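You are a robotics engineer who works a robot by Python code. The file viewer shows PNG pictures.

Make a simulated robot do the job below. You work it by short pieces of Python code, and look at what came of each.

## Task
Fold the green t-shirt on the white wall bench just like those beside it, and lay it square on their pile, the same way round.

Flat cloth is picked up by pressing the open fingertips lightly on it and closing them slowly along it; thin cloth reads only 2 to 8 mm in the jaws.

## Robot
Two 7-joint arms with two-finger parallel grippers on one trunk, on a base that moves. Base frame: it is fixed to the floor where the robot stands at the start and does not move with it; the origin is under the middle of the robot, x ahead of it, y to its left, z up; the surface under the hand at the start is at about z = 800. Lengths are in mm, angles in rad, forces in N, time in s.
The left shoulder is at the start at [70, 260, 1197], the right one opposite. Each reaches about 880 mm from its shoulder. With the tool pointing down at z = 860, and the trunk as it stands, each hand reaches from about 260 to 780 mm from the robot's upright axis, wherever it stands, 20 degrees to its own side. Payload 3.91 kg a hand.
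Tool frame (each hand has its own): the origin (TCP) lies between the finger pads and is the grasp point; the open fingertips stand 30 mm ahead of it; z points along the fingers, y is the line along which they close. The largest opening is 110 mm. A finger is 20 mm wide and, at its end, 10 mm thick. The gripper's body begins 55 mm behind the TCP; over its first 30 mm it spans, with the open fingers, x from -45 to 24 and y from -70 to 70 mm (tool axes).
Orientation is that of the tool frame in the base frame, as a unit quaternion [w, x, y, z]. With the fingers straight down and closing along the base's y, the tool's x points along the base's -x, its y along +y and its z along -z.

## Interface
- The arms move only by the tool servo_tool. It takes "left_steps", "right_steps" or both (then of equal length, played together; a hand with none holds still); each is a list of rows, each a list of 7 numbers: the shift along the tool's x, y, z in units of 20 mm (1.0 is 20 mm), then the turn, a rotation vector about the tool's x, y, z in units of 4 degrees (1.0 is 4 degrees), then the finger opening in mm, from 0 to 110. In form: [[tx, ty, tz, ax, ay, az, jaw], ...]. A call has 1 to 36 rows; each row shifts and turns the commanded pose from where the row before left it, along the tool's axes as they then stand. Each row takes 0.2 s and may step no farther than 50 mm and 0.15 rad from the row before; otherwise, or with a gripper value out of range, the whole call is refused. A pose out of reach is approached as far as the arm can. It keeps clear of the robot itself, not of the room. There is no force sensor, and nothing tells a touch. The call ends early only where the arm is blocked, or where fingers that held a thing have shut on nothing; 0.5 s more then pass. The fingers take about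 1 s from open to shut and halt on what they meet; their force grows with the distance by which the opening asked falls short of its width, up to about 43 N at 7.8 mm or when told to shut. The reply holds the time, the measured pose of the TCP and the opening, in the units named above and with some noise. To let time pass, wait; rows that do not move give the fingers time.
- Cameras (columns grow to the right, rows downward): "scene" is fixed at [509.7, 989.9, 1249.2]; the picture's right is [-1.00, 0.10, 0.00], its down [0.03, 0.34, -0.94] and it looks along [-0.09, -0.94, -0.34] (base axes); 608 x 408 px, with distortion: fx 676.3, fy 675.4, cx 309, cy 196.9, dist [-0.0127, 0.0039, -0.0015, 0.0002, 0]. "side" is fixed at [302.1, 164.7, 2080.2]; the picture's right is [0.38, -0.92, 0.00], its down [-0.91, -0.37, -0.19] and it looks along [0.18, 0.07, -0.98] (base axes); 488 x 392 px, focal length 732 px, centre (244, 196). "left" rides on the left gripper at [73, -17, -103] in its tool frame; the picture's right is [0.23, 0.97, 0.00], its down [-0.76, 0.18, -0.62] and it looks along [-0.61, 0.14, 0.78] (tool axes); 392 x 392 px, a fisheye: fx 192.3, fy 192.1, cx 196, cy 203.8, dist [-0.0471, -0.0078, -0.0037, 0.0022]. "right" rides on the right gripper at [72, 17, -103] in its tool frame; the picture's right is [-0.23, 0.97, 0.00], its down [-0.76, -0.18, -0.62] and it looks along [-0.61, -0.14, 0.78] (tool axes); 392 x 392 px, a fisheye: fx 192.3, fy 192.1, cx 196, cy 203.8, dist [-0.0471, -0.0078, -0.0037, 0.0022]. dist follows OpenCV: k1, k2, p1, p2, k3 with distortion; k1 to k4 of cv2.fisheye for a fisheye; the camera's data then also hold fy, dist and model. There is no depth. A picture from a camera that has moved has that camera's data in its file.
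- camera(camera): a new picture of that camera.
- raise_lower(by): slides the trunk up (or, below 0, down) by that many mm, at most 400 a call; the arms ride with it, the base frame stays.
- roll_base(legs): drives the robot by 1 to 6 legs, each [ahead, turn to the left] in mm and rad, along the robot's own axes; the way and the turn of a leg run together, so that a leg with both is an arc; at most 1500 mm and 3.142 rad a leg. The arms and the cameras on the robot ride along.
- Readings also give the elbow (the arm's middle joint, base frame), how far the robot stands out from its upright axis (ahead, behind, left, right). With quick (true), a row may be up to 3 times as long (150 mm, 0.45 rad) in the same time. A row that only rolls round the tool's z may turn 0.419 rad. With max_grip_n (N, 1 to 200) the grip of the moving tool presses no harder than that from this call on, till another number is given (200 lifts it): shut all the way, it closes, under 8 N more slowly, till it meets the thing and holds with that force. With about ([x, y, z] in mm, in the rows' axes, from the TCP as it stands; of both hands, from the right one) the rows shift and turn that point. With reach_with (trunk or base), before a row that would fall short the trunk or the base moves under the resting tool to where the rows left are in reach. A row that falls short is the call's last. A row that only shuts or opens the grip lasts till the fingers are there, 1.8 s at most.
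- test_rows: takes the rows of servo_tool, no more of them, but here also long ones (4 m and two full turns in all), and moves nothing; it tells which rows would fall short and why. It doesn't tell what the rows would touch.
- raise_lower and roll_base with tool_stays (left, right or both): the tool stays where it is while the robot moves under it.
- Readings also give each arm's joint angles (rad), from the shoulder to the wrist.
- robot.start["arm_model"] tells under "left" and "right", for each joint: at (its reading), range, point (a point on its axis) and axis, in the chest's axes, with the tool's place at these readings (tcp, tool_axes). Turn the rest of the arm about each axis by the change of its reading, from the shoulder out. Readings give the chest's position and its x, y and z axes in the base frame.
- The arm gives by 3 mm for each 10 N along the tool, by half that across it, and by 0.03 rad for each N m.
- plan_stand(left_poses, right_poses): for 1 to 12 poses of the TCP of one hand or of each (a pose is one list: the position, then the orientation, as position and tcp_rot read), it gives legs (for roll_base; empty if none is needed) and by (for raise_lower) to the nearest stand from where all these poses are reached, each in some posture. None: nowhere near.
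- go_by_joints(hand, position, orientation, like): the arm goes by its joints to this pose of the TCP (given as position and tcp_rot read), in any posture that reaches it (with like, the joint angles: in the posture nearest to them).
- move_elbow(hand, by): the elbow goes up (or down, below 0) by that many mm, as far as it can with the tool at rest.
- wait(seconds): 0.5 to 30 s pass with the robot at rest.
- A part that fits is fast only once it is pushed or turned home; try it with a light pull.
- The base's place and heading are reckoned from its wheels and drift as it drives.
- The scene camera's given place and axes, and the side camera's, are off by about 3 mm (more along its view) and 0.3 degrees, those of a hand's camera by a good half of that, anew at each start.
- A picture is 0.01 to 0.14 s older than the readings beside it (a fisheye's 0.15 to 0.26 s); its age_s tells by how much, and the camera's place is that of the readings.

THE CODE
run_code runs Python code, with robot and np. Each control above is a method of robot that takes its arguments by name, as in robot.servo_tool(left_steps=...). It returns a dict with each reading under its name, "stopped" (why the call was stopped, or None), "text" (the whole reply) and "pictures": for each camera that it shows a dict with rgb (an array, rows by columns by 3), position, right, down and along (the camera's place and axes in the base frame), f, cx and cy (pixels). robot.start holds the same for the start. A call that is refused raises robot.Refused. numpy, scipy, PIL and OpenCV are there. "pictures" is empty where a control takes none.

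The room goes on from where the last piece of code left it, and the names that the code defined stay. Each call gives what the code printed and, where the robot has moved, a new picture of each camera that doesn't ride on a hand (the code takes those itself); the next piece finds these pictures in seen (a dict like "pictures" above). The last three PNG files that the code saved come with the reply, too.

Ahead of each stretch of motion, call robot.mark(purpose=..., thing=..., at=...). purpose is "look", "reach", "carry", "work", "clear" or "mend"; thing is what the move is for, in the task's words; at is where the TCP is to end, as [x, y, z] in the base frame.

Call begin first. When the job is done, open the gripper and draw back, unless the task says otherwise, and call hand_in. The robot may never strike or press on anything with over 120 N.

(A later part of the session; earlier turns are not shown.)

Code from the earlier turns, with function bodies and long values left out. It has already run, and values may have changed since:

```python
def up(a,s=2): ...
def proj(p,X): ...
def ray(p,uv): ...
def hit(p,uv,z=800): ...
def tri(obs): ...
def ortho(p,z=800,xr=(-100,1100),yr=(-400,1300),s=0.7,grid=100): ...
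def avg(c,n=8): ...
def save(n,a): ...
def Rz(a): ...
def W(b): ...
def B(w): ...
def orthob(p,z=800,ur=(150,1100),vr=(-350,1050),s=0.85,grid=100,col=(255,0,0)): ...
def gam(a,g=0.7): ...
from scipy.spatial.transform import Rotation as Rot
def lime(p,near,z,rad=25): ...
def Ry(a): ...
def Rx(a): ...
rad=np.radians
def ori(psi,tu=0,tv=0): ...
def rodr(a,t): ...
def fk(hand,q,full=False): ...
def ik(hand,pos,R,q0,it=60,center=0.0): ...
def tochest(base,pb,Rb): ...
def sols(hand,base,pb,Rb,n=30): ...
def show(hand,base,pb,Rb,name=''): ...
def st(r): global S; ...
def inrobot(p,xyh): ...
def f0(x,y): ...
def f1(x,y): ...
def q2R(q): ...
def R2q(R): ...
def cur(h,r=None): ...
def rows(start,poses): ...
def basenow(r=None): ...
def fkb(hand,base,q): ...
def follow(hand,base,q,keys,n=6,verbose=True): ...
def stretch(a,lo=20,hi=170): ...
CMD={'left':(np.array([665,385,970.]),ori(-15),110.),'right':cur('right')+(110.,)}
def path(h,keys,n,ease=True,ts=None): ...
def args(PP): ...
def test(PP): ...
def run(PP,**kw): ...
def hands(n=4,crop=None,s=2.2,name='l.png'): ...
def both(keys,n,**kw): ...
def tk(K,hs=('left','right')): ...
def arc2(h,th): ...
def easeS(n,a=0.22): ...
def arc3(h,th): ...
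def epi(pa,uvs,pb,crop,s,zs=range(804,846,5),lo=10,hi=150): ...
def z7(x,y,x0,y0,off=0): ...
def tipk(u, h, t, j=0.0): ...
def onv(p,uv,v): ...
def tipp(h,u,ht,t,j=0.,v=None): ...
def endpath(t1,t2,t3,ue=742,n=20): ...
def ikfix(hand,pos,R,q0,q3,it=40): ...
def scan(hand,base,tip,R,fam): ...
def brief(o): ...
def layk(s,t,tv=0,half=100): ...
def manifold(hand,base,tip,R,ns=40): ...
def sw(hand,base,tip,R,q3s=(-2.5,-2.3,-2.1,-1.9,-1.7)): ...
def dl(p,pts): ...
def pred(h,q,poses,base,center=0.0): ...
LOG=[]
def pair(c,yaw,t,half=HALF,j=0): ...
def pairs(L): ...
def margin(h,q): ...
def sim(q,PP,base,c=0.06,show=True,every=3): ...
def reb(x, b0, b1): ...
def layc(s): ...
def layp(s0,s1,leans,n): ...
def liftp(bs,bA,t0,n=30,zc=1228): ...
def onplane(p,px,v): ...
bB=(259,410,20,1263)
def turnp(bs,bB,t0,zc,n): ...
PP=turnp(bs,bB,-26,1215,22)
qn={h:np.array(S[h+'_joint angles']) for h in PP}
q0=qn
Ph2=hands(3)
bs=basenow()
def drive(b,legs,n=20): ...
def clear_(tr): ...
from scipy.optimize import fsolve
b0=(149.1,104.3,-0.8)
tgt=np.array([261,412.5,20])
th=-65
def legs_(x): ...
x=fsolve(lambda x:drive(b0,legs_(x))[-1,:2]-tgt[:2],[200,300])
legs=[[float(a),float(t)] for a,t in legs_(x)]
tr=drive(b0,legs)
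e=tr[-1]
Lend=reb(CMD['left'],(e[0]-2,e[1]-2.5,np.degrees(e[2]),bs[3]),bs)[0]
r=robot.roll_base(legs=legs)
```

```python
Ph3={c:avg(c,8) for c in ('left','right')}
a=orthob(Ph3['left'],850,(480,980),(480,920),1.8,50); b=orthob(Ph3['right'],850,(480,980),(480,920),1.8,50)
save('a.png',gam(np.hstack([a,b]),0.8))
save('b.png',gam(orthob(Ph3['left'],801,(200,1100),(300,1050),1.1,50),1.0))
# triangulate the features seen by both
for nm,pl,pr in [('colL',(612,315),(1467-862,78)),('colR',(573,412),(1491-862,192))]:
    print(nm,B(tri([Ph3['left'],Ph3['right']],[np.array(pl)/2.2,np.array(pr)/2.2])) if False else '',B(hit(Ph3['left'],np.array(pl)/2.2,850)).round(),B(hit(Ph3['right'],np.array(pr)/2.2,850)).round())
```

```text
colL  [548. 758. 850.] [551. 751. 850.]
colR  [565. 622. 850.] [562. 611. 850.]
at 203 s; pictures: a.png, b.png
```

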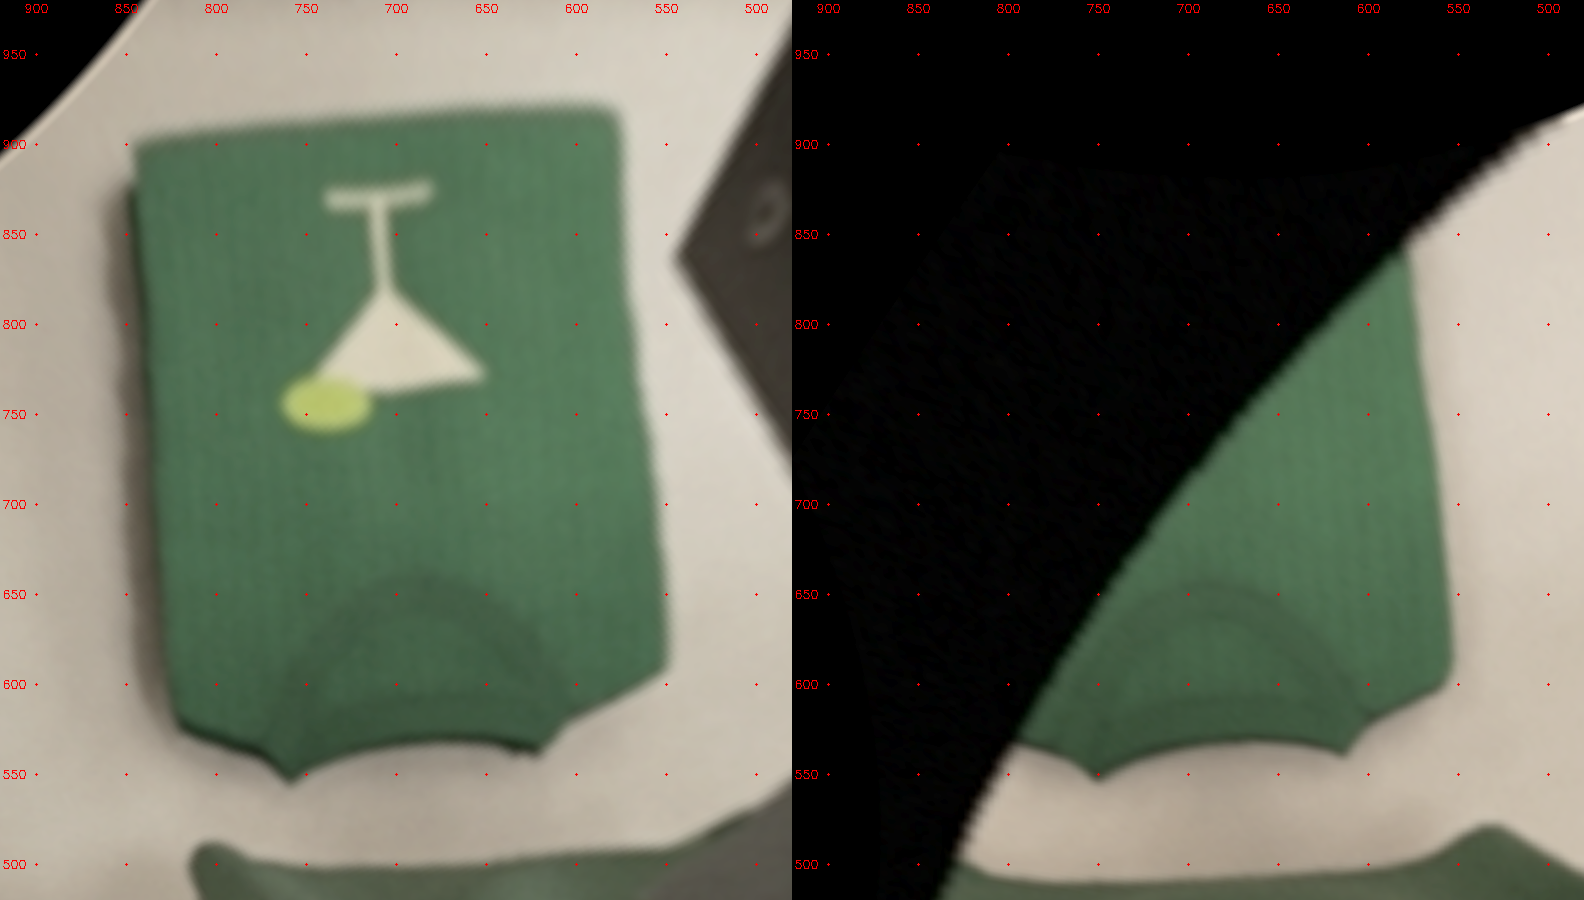

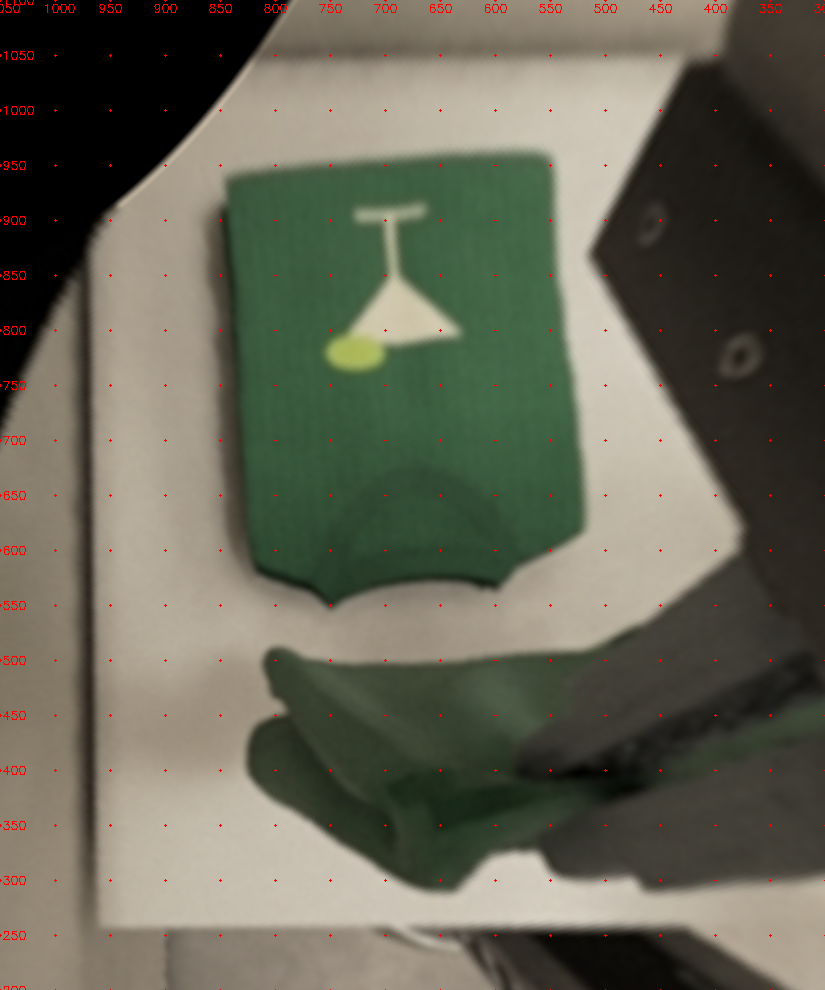

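```python
from scipy.interpolate import PchipInterpolator as PI
def vline(u): return 688+(u-600)*0.072
LK=np.array([(556,1190,-26),(566,1155,-26),(600,1120,-25),(690,1045,-20),(790,945,-8),(845,895,-1),(875,873,3),(887,868,5)],float)
def laypath(c0,y0,t0,n,tE=5,K=LK):
    K=K.copy(); K[-3:,2]+=(tE-K[-1,2])*np.array([0.6,0.85,1])
    X=np.c_[K[:,0],vline(K[:,0]),K[:,1],np.full(len(K),4.0),K[:,2]]
    X[0,1]=0.35*c0[1]+0.65*X[0,1]; X[0,0]=0.5*(X[0,0]+c0[0])
    X=np.vstack([np.r_[c0,y0,t0],X]); d=np.r_[0,np.cumsum(np.linalg.norm(np.diff(X[:,:3],axis=0),axis=1))]; f=PI(d/d[-1],X)
    return pairs([pair(x[:3],x[3],x[4],half=99.5) for x in f(easeS(n,0.15))])
def pairnow(C):
    tl=C['left'][0]+30*C['left'][1][:,2]; tr_=C['right'][0]+30*C['right'][1][:,2]
    return (tl+tr_)/2,np.degrees(np.arctan2(*(tl-tr_)[1::-1]))-90,np.linalg.norm(tl-tr_)
bs=basenow(); qn={h:np.array(S[h+'_joint angles']) for h in CMD}
print(pairnow(CMD))
for leg in ([72,rad(-1.5)],[72,rad(-2.5)]):
    e=drive(bs,[leg])[-1]; bB=(e[0],e[1],np.degrees(e[2]),bs[3]); print(np.round(bB,1)); clear_(drive((191.5,399.1,21.0),[leg]))
    c0,y0,w=pairnow({h:reb(CMD[h],bB,bs) for h in CMD}); print(c0.round(),y0,w)
    for tE in (5,1):
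        P_=laypath(c0,y0,-26,32,tE); sim(qn,P_,bB,every=4)
        test({h:[reb(x,bs,bB) for x in P_[h]] for h in P_})
```

```text
(array([ 486.74824255,  677.45500998, 1215.30185275]), np.float64(5.251693843521906), np.float64(198.88837840774968))
[ 257.8  426.5   19.5 1262.8]
 column umax 241.0 elbow vmax 846.0 wrist vmax 872.0 bin dist 937.0 umin 192.0 right hand min v [532. 521.]
[ 561.  695. 1215.] 3.751693843521977 198.88837840774983
   left emax 0.000 elv [852 878 874 856 841 833 812 768] min margins [0.45 0.28 0.11 0.39 0.16 0.87 2.02] qend [ 1.5  -0.12 -2.45  0.43 -0.93  0.69  0.58]
   right emax 0.000 elv [330 330 340 355 372 388 404 424] min margins [0.72 0.16 0.26 0.62 0.43 0.96 1.18] qend [ 1.55 -0.24 -2.3   0.65 -1.04  0.45 -1.82]
left_steps 32 max step 19.0 mm 0.031 rad
right_steps 32 max step 19.0 mm 0.031 rad
every row is in reach
   left emax 0.057 elv [852 878 874 856 842 835 803 735] min margins [0.45 0.17 0.03 0.04 0.16 0.87 2.02] qend [ 1.39 -0.23 -2.54  0.08 -1.11  0.89  0.38]
   right emax 0.000 elv [330 330 340 355 372 387 407 435] min margins [0.72 0.1  0.1  0.49 0.44 0.96 1.2 ] qend [ 1.53 -0.3  -2.47  0.52 -0.98  0.69 -1.81]
left_steps 32 max step 19.0 mm 0.030 rad
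right_steps 32 max step 19.0 mm 0.030 rad
left hand would fall short: row 29, 30, 32 (row 29: joint 3 at its end (1 is at the shoulder); short by 8.0 mm and 0.017 rad; another posture of the arm reaches the last pose; with reach_with the robot looks for a place from which the rows are in reach)
[ 258.   425.9   18.5 1262.8]
 column umax 239.0 elbow vmax 843.0 wrist vmax 865.0 bin dist 937.0 umin 192.0 right hand min v [532. 521.]
[ 566.  689. 1215.] 2.751693843521963 198.88837840774974
   left emax 0.000 elv [849 881 878 861 846 838 819 779] min margins [0.45 0.33 0.18 0.43 0.16 0.87 2.  ] qend [ 1.51 -0.08 -2.36  0.46 -0.99  0.6   0.53]
   right emax 0.000 elv [323 329 340 356 373 389 406 428] min margins [0.72 0.12 0.22 0.56 0.44 0.96 1.18] qend [ 1.54 -0.28 -2.34  0.6  -1.02  0.51 -1.82]
left_steps 32 max step 19.3 mm 0.031 rad
right_steps 32 max step 19.3 mm 0.031 rad
every row is in reach
   left emax 0.051 elv [849 881 878 861 847 840 810 750] min margins [0.45 0.24 0.03 0.24 0.16 0.87 2.  ] qend [ 1.47 -0.15 -2.54  0.33 -0.97  0.83  0.56]
   right emax 0.001 elv [323 329 340 356 373 389 409 439] min margins [0.72 0.06 0.03 0.41 0.44 0.96 1.19] qend [ 1.51 -0.35 -2.54  0.44 -0.96  0.76 -1.81]
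left_steps 32 max step 19.3 mm 0.030 rad
right_steps 32 max step 19.3 mm 0.030 rad
left hand would fall short: row 30, 32 (row 30: joint 3 at its end (1 is at the shoulder); short by 8.0 mm and 0.017 rad; another posture of the arm reaches the last pose; with reach_with the robot looks for a place from which the rows are in reach)
at 203 s; pictures: scene, side
```

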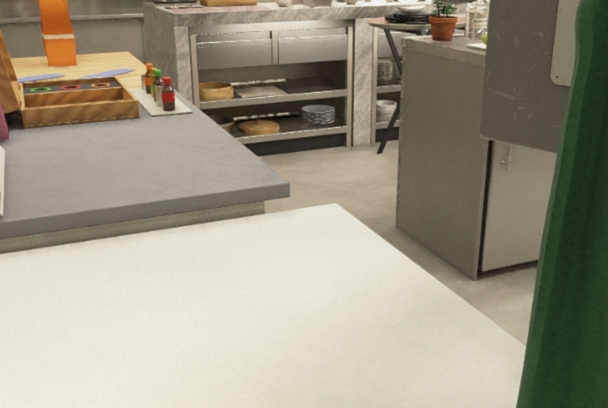

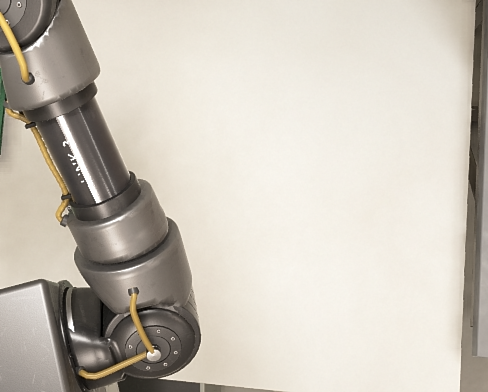

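```python
leg=[75.0,float(rad(-2.0))]
e=drive(bs,[leg])[-1]; bB=(e[0],e[1],np.degrees(e[2]),bs[3])
robot.mark(purpose='carry',thing='green t-shirt',at=W(reb(CMD['left'],bB,bs)[0]).round().tolist())
r=robot.roll_base(legs=[leg]); st(r); print(basenow(),S['stands out'])
for h in CMD: CMD[h]=(cur(h)[0],cur(h)[1],0)
print(pairnow(CMD))
```

```text
t 205.0 stopped None base [262.  427.1] 18.9 chest z 1262.6
  left [ 580.4  794.3 1240.6] jaw 6.8 el [ 441.  848. 1551.] q [ 2.52  0.27 -2.4   1.82 -1.31  1.14  0.79]
  right [ 591.7  595.8 1240.1] jaw 7.0 el [ 687.  327. 1495.] q [ 2.25  0.01 -1.74  1.67 -0.98  1.05 -0.91]
(np.float64(266.03058687492126), np.float64(429.28985178662793), np.float64(18.923383298111037), np.float64(1262.6)) [560.0, 280.0, 410.0, 320.0]
(array([ 572.79470054,  694.36080528, 1213.44115805]), np.float64(3.2525721814038064), np.float64(198.93942866985165))
at 205 s; pictures: scene, side
```

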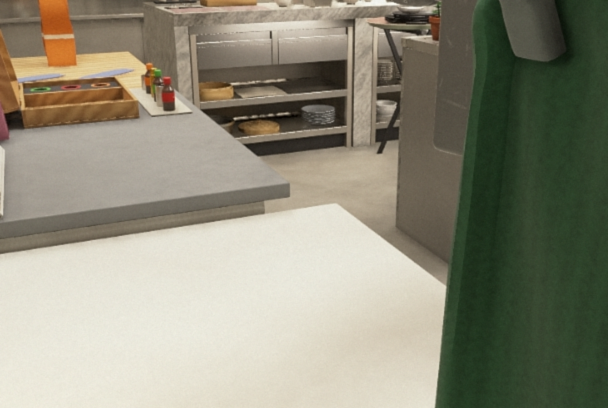

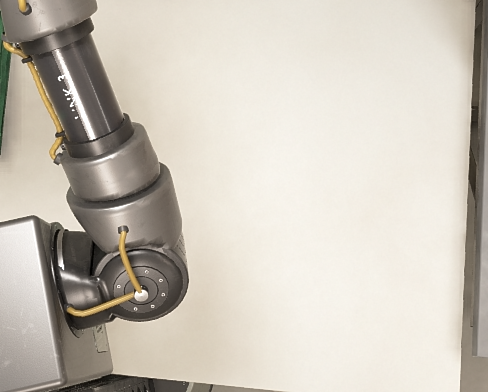

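```python
Ph4={c:avg(c,8) for c in ('left','right')}
a=orthob(Ph4['left'],850,(480,980),(480,920),1.8,50); b=orthob(Ph4['right'],850,(480,980),(480,920),1.8,50)
save('a.png',gam(np.hstack([a,b]),0.8))
save('l.png',np.hstack([gam(up(Ph4[c]['rgb'],2.2),0.7) for c in Ph4]))
LK=np.array([(556,1190,-29),(566,1155,-32),(600,1120,-31),(690,1045,-23),(790,945,-9),(845,895,-1),(875,873,3),(887,868,5)],float)
bs=basenow(); qn={h:np.array(S[h+'_joint angles']) for h in CMD}; c0,y0,w=pairnow(CMD)
for tE in (7,5):
    P_=laypath(c0,y0,-26,32,tE,LK); sim(qn,P_,bs,every=3); test(P_)
```

```text
left emax 0.000 elv [854 865 869 856 848 843 840 836 830 816 804] min margins [0.46 0.42 0.18 0.63 0.16 0.87 2.08] qend [ 1.53  0.02 -2.17  0.67 -1.02  0.38  0.54]
   right emax 0.000 elv [329 327 333 343 356 369 381 392 402 413 419] min margins [0.73 0.2  0.31 0.74 0.42 0.96 1.23] qend [ 1.57 -0.2  -2.22  0.78 -1.05  0.33 -1.77]
left_steps 32 max step 19.9 mm 0.040 rad
right_steps 32 max step 19.9 mm 0.040 rad
every row is in reach
   left emax 0.000 elv [854 865 869 856 848 843 841 837 827 804 785] min margins [0.46 0.36 0.18 0.52 0.16 0.87 2.08] qend [ 1.52 -0.04 -2.26  0.55 -1.03  0.5   0.52]
   right emax 0.000 elv [329 327 333 343 356 369 381 392 403 416 425] min margins [0.73 0.18 0.29 0.68 0.42 0.96 1.2 ] qend [ 1.56 -0.23 -2.26  0.71 -1.05  0.41 -1.8 ]
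left_steps 32 max step 19.9 mm 0.034 rad
right_steps 32 max step 19.9 mm 0.034 rad
every row is in reach
at 208 s; pictures: scene, side, a.png, l.png
```

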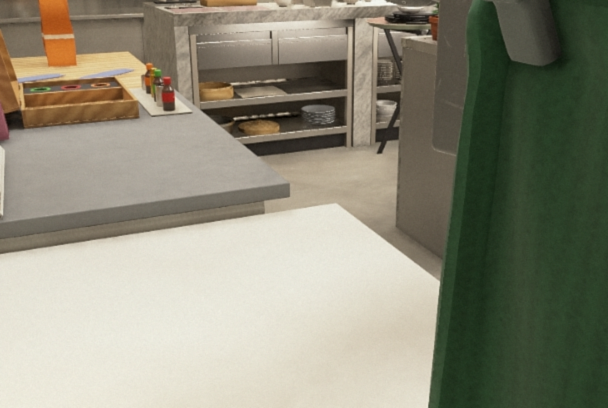

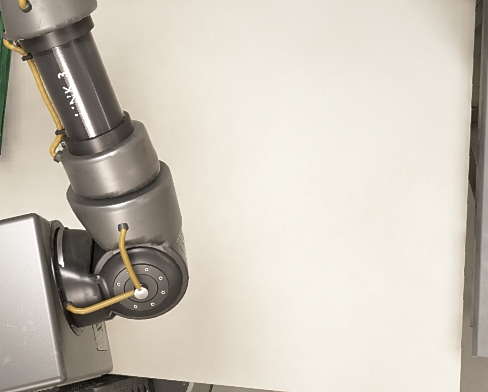

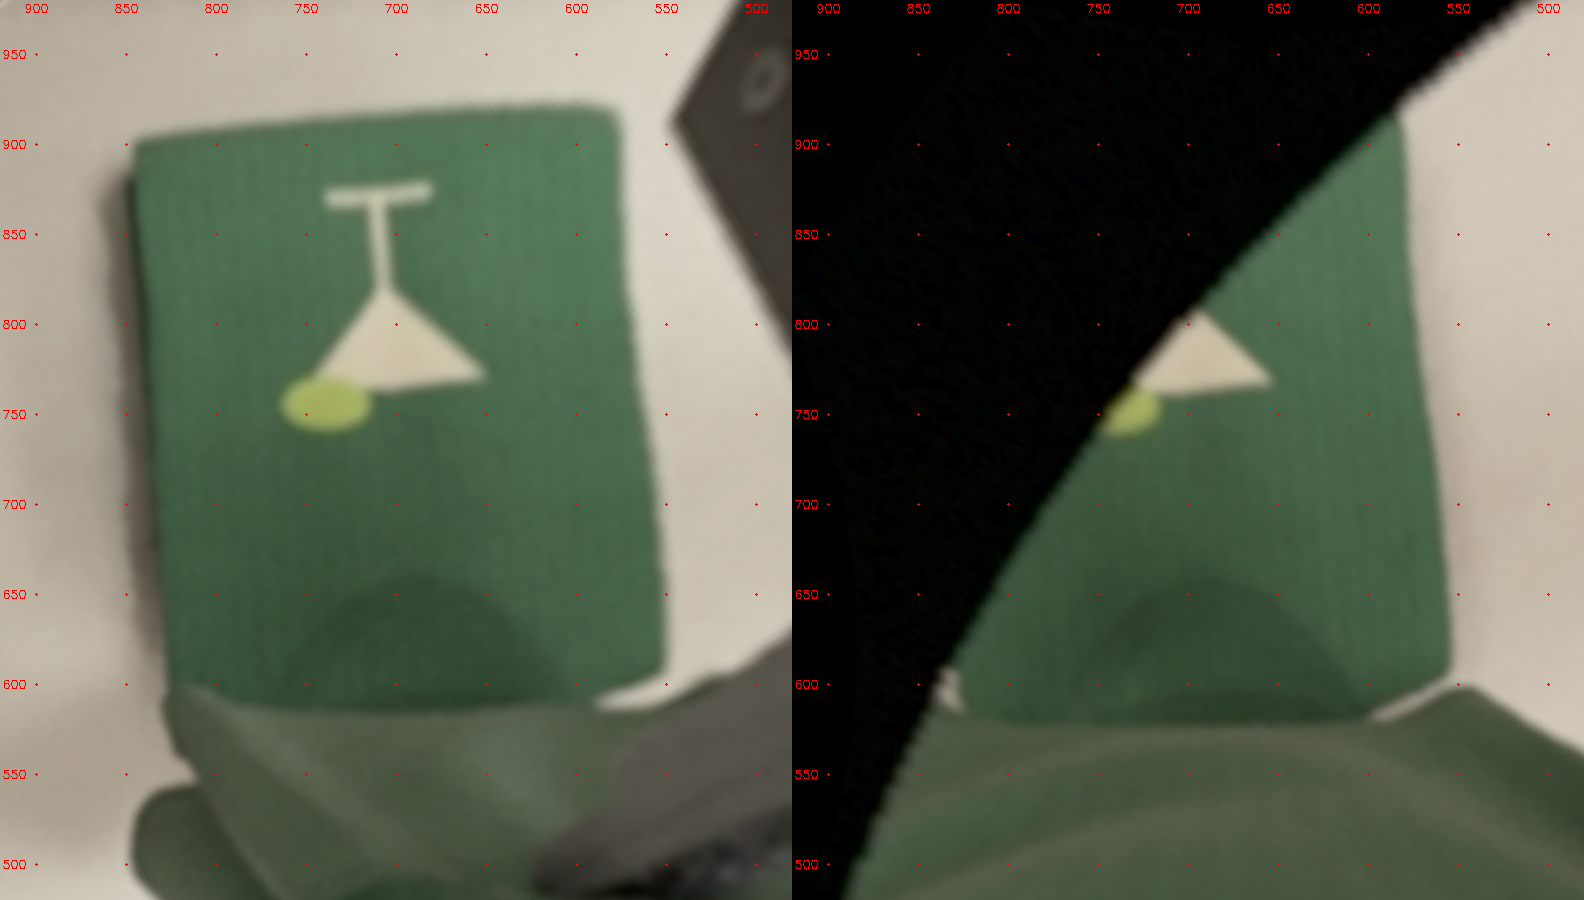

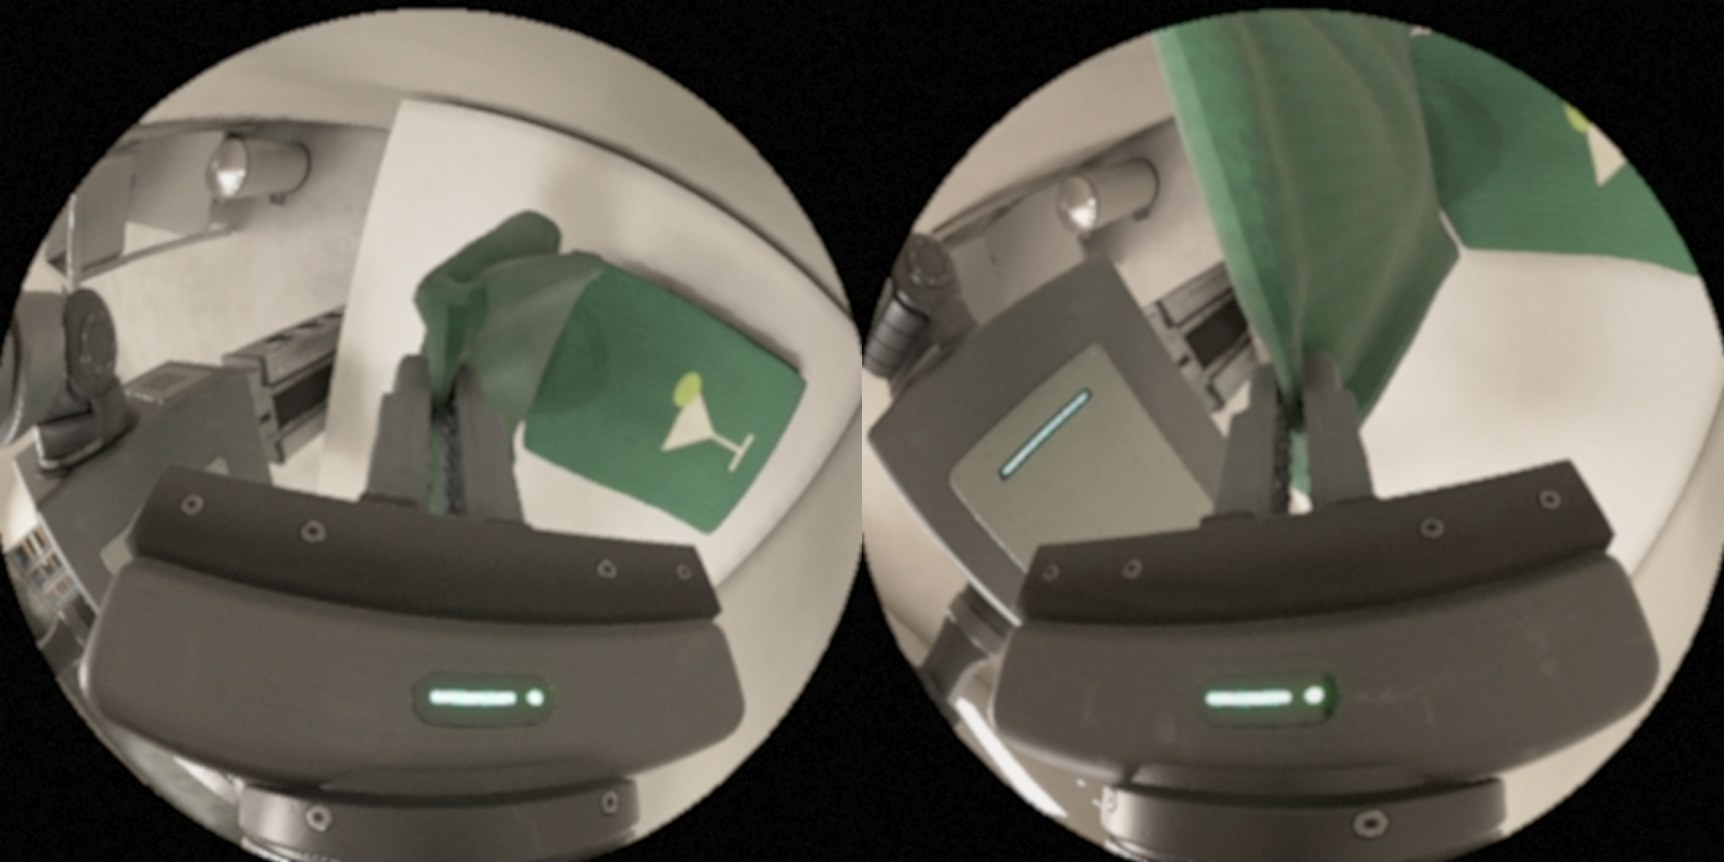

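```python
rs=[robot.camera(camera='side') for i in range(3)]
print([k for k in rs[0].keys()])
if 'left_position' in rs[-1]:
    old={h:CMD[h][0].copy() for h in CMD}
    S_old=S; st(rs[-1]); print(basenow())
    for h in CMD: print(h,(cur(h)[0]-old[h]).round(1),[B(x[h+'_position']).round(1) for x in rs])
```

```text
['stopped', 'text', 'taken', 'pictures']
at 208 s; pictures: none, as the robot has not moved
```

```python
def camtool(p,ref):
    "tool pose from a hand picture, using a reference (picture, pos, R) pair"
    pr,pos,R=ref
    A=lambda p:np.stack([B(p[k]) for k in ('right','down','along')],1)
    Rt=A(p)@A(pr).T@R; U,_,Vt=np.linalg.svd(Rt); Rt=U@Vt
    off=R.T@(B(pr['position'])-pos); return B(p['position'])-Rt@off,Rt
for h,off in (('left',[73,-17,-103]),('right',[72,17,-103])):
    last=LOG[-1][2][h][-1]
    pos,Rt=camtool(Ph4[h],(Ph2[h],last[0],last[1]))
    print(h,pos.round(1),CMD[h][0].round(1),np.degrees(Rot.from_matrix(Rt@CMD[h][1].T).as_rotvec()).round(2))
    CMD[h]=(pos,Rt,0)
c0,y0,w=pairnow(CMD); print(c0,y0,w)
bs=(261.5,427,18.92,1262.6)
LK=np.array([(535,1188,-31),(549,1153,-34),(590,1120,-33),(688,1045,-24),(790,945,-10),(845,895,-2),(875,873,3),(887,868,5)],float)
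for tE in (6,):
    P_=laypath(c0,y0,-26,34,tE,LK); sim(qn,P_,bs,every=3); test(P_)
print([(pairnow({h:P_[h][i] for h in P_})[0].round().tolist()) for i in range(34)])
```

```text
left [ 577.2  792.3 1241.7] [ 580.4  794.3 1240.6] [ 0.17 -0.48 -0.05]
right [ 587.8  594.3 1242.3] [ 591.7  595.8 1240.1] [ 0.01 -0.17  0.26]
[ 569.36569274  692.61867527 1215.01463736] 3.0299177430585758 198.49338367451776
   left emax 0.000 elv [848 860 872 852 842 836 831 828 820 807 791 781] min margins [0.45 0.36 0.15 0.51 0.15 0.86 2.07] qend [ 1.52 -0.04 -2.26  0.54 -1.02  0.49  0.52]
   right emax 0.000 elv [327 326 330 339 351 364 377 389 400 411 422 426] min margins [0.73 0.17 0.27 0.66 0.42 0.95 1.2 ] qend [ 1.56 -0.24 -2.27  0.69 -1.04  0.4  -1.8 ]
left_steps 34 max step 20.3 mm 0.039 rad
right_steps 34 max step 20.3 mm 0.039 rad
every row is in reach
[[567.0, 692.0, 1213.0], [564.0, 691.0, 1209.0], [558.0, 689.0, 1202.0], [553.0, 687.0, 1191.0], [551.0, 685.0, 1176.0], [549.0, 684.0, 1158.0], [553.0, 685.0, 1145.0], [567.0, 686.0, 1134.0], [585.0, 687.0, 1123.0], [599.0, 688.0, 1113.0], [614.0, 689.0, 1102.0], [628.0, 690.0, 1092.0], [642.0, 691.0, 1081.0], [656.0, 692.0, 1071.0], [670.0, 693.0, 1060.0], [684.0, 694.0, 1049.0], [697.0, 695.0, 1037.0], [710.0, 696.0, 1025.0], [722.0, 697.0, 1013.0], [735.0, 698.0, 1000.0], [747.0, 699.0, 988.0], [759.0, 699.0, 975.0], [772.0, 700.0, 963.0], [784.0, 701.0, 950.0], [797.0, 702.0, 938.0], [810.0, 703.0, 926.0], [823.0, 704.0, 914.0], [836.0, 705.0, 902.0], [850.0, 706.0, 891.0], [862.0, 707.0, 881.0], [872.0, 708.0, 875.0], [880.0, 708.0, 871.0], [884.0, 708.0, 869.0], [887.0, 709.0, 868.0]]
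at 208 s; pictures: scene, side
```

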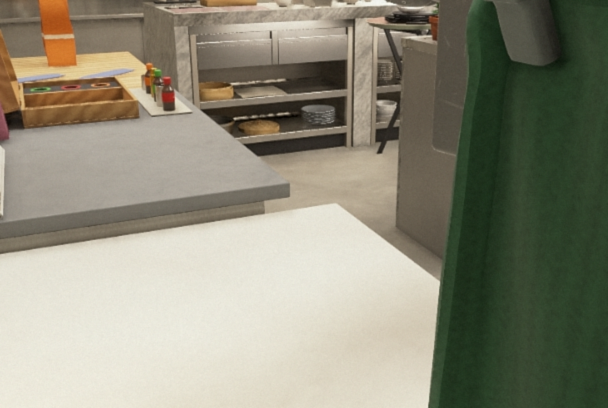

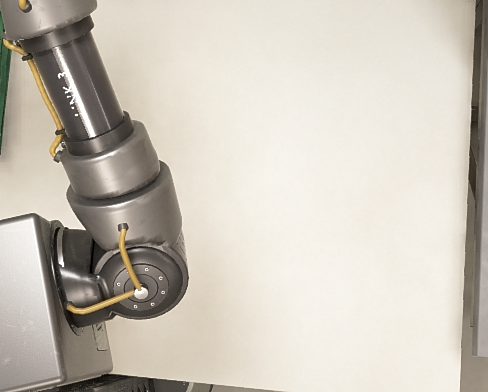

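```python
LK=np.array([(537,1188,-31),(552,1153,-34),(590,1120,-33),(688,1045,-24),(790,945,-10),(842,897,-3),(868,877,2),(880,871,4)],float)
PP=laypath(c0,y0,-26,35,4,LK)
if test(PP):
    robot.mark(purpose='carry',thing='green t-shirt',at=W(PP['left'][-1][0]).round().tolist())
    r=run(PP); print(basenow(),S['stands out'])
    Ph5=hands(4)
```

```text
left_steps 35 max step 19.2 mm 0.039 rad
right_steps 35 max step 19.2 mm 0.039 rad
every row is in reach
t 215.3 stopped None base [261.5 427. ] 18.9 chest z 1262.5
  left [867.3 806.5 903.3] jaw 7.3 el [ 612.  787. 1234.] q [ 1.55 -0.03 -2.3   0.61 -1.02  0.52  0.56]
  right [883.7 607.1 901.6] jaw 7.3 el [ 722.  423. 1238.] q [ 1.56 -0.22 -2.22  0.7  -1.09  0.4  -1.83]
   left err [-3.7 -0.7  2.4] [0.1 0.2 0.2]
   right err [-1.2 -1.6  0.7] [ 0.2 -0.1 -0.3]
(np.float64(261.2259561278838), np.float64(427.1743085030664), np.float64(18.923383298111037), np.float64(1262.5)) [750.0, 280.0, 330.0, 330.0]
at 215 s; pictures: scene, side, l.png
```

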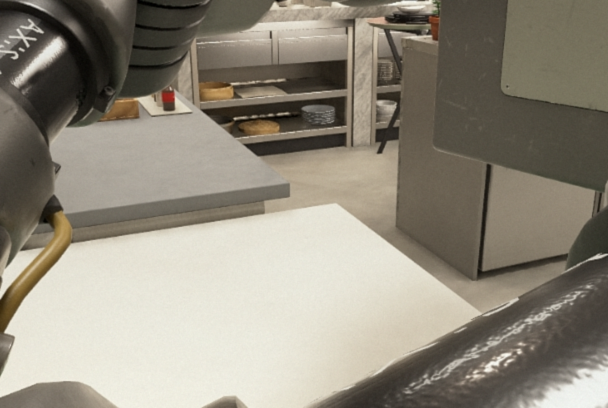

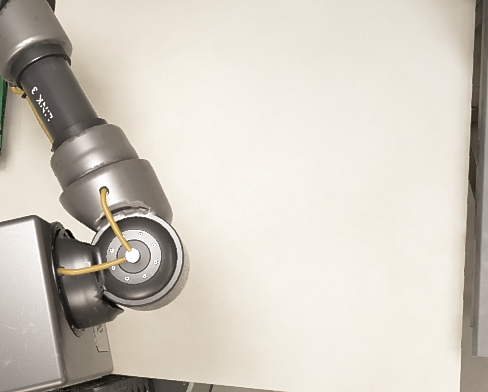

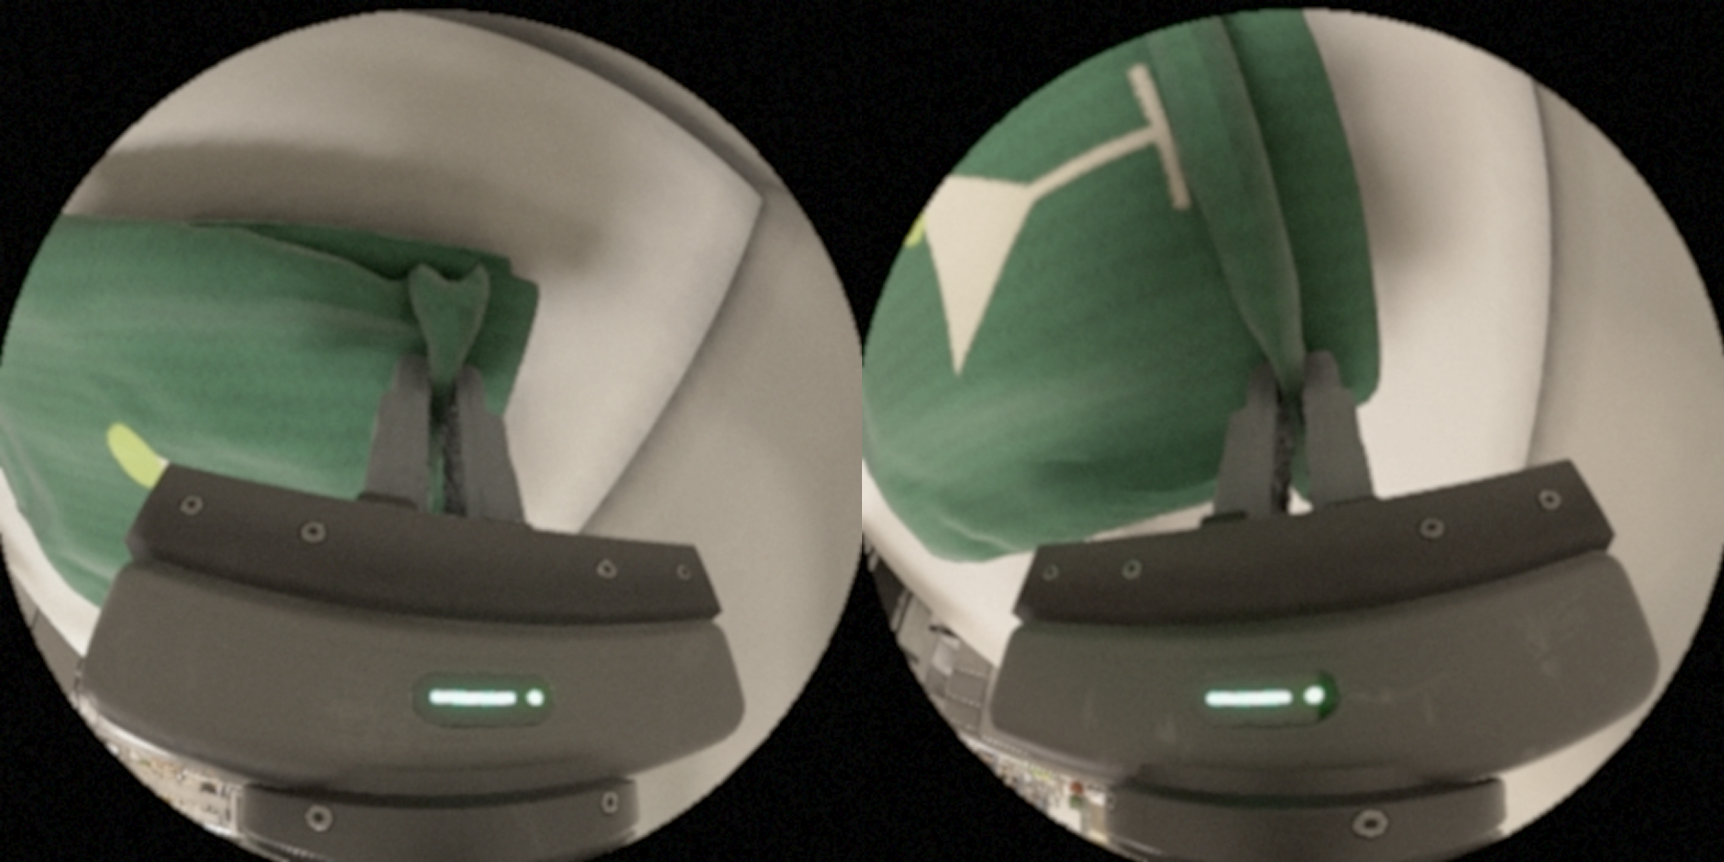

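```python
Ph5={c:avg(c,8) for c in ('left','right')}
for z,nm in ((850,'a.png'),(866,'b.png')):
    a=orthob(Ph5['left'],z,(520,980),(500,900),2,50); b=orthob(Ph5['right'],z,(520,980),(500,900),2,50)
    save(nm,gam(np.hstack([a,b]),0.7))
print(B(Ph5['left']['position']),B(Ph5['right']['position']))
for nm,pl,pr in [('lime edge',(162,478),(912-862,243))]:
    X,e=tri([(Ph5['left'],np.array(pl)/2.2),(Ph5['right'],np.array(pr)/2.2)]); print(nm,B(X).round(),e)
```

```text
[ 838.96485602  877.17593467 1006.2       ] [ 888.83672973  679.38469065 1006.1       ]
lime edge [750. 717. 870.] [array([-3.4,  2.2]), array([ 3.8, -3.7])]
at 215 s; pictures: a.png, b.png
```

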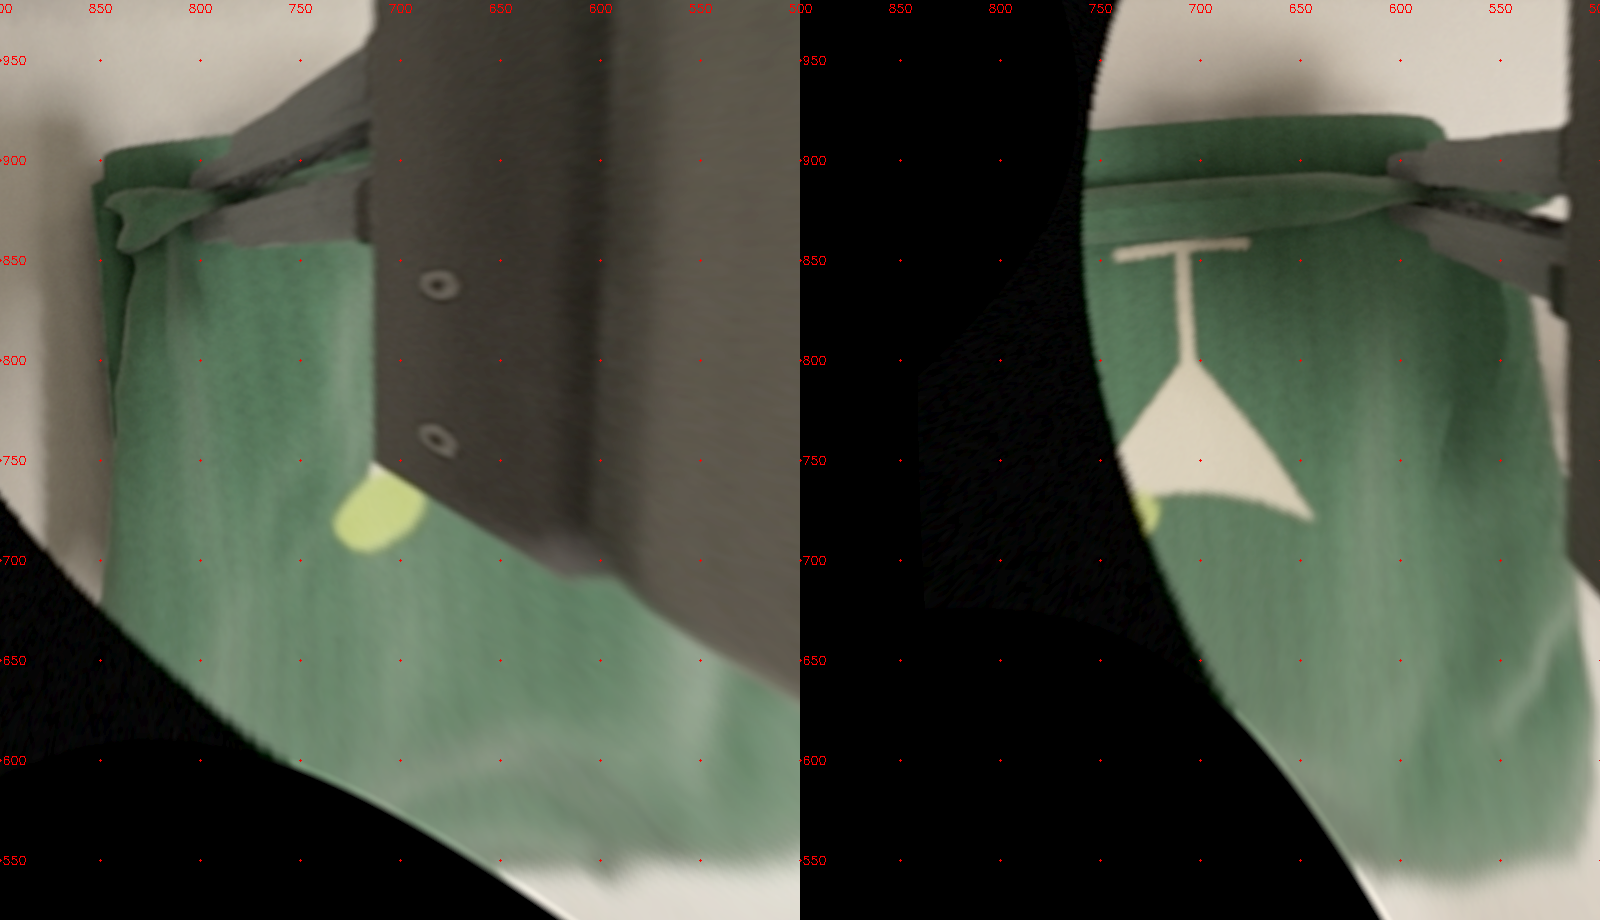

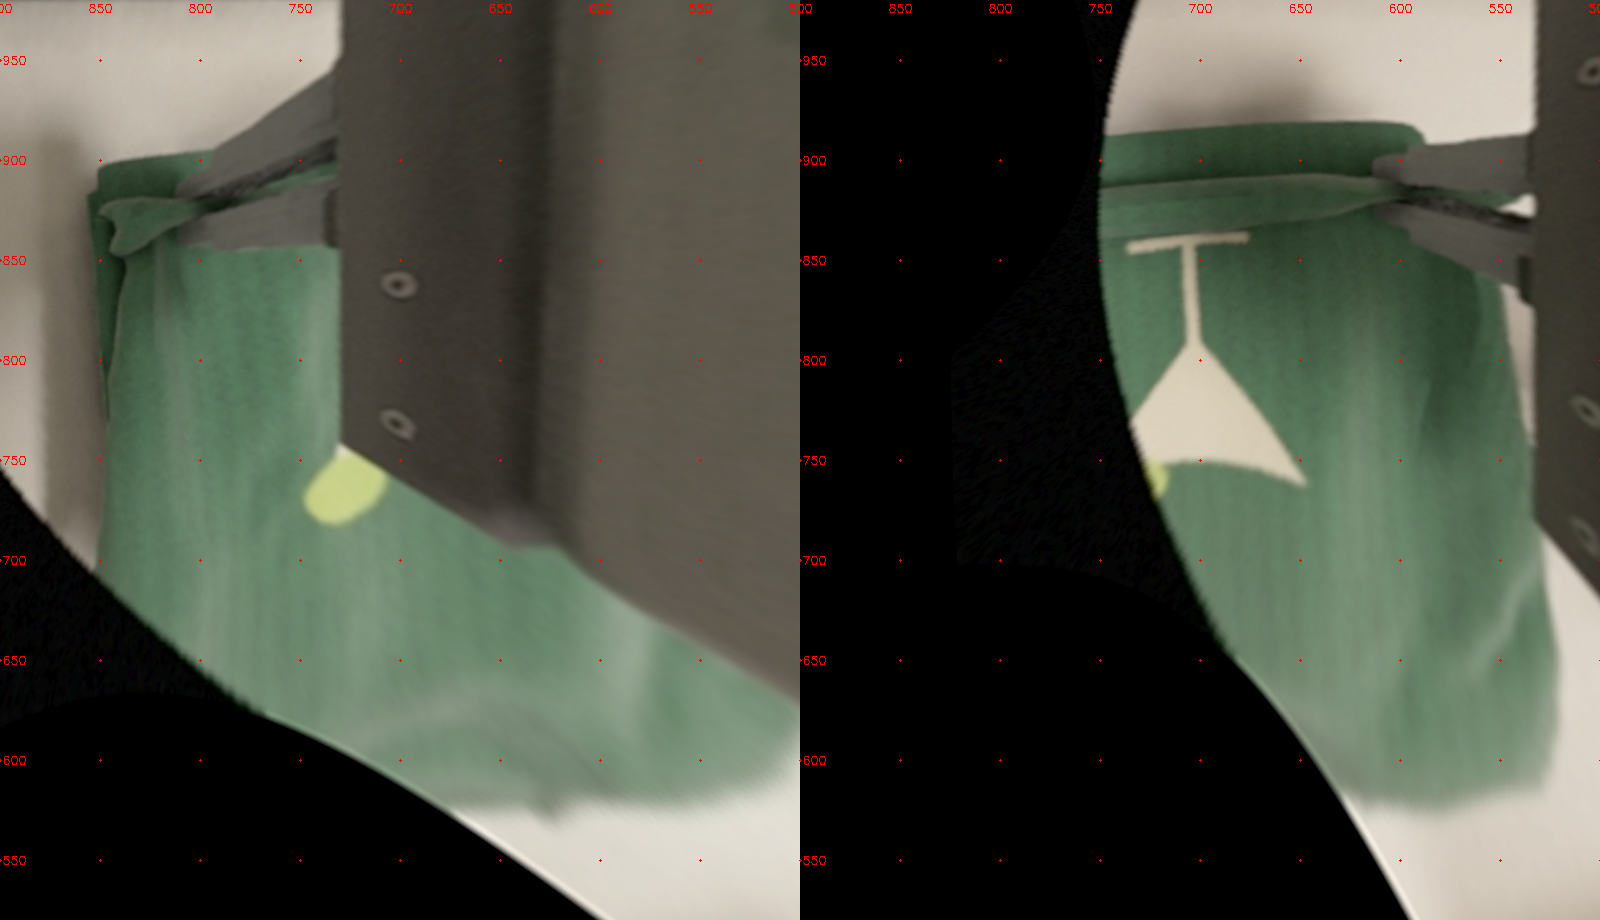

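```python
for h in CMD: CMD[h]=(cur(h)[0],cur(h)[1],0)
T0={h:CMD[h][0]+30*CMD[h][1][:,2] for h in CMD}; print(T0)
TE={'left':np.array([881.5,810,868.]),'right':np.array([895.3,611,868.])}
def tp(tip,t,j): R=Rz(rad(4))@ori(-90,t); return (np.array(tip)-30*R[:,2],R,j)
PP={}
for h in CMD:
    L=[tp(T0[h]+(TE[h]-T0[h])*a,4+3*a,0) for a in (0.25,0.6,0.88,1.0)]
    L.append(tp(TE[h],7,17))
    for du,dz,t,j in [(4,2,8.3,27),(10,6,10,38),(16,14,11.5,48),(21,26,13,54),(24,40,14,54),(24,53,14,54),(23,60,14,54)]:
        L.append(tp(TE[h]+[du,0.07*du,dz],t,j))
    PP[h]=L
bs=basenow(); qn={h:np.array(S[h+'_joint angles']) for h in CMD}; sim(qn,PP,bs,every=2)
if test(PP):
    robot.mark(purpose='carry',thing='green t-shirt',at=W(PP['left'][3][0]).round().tolist())
    r=run({h:PP[h][:4] for h in PP})
    robot.mark(purpose='clear',thing='green t-shirt',at=W(PP['left'][-1][0]).round().tolist())
    r=run({h:PP[h][4:] for h in PP})
    Ph6=hands(4)
```

```text
{'left': array([869.25039882, 806.75722146, 873.36640954]), 'right': array([885.80137141, 607.37602745, 871.67568255])}
   left emax 0.000 elv [788 789 788 799 812 822] min margins [1.37 0.38 0.3  0.52 0.38 1.51 2.45] qend [ 1.6   0.09 -1.97  0.74 -1.09  0.2   0.48]
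   right emax 0.000 elv [424 426 426 422 416 410] min margins [1.34 0.17 0.35 0.62 0.29 1.62 1.13] qend [ 1.63 -0.17 -2.05  0.79 -1.18  0.14 -1.86]
left_steps 12 max step 14.1 mm 0.030 rad
right_steps 12 max step 14.1 mm 0.030 rad
every row is in reach
t 216.6 stopped None base [261.5 427. ] 18.9 chest z 1262.5
  left [876.4 809.1 900.6] jaw 8.1 el [ 611.  792. 1230.] q [ 1.54 -0.01 -2.27  0.61 -0.98  0.48  0.56]
  right [889.8 610.3 900.3] jaw 7.3 el [ 719.  427. 1235.] q [ 1.55 -0.24 -2.24  0.68 -1.07  0.37 -1.83]
   left err [-1.5 -0.7  2.8] [-0.3  0.2 -0.1]
   right err [-1.8 -0.4  2.5] [-0.2  0.2  0.1]
t 219.1 stopped None base [261.5 427. ] 18.9 chest z 1262.4
  left [899.2 811.8 953.7] jaw 54.1 el [ 601.  827. 1272.] q [ 1.64  0.09 -2.14  0.81 -0.97  0.3   0.61]
  right [912.2 612.1 955.7] jaw 53.8 el [ 731.  411. 1281.] q [ 1.67 -0.18 -2.17  0.84 -1.09  0.24 -1.76]
   left err [ 2.   0.7 -3.4] [-0.2 -0.1 -0. ]
   right err [ 1.1  0.  -1.4] [-0.2  0.3 -0.1]
at 219 s; pictures: scene, side, l.png
```

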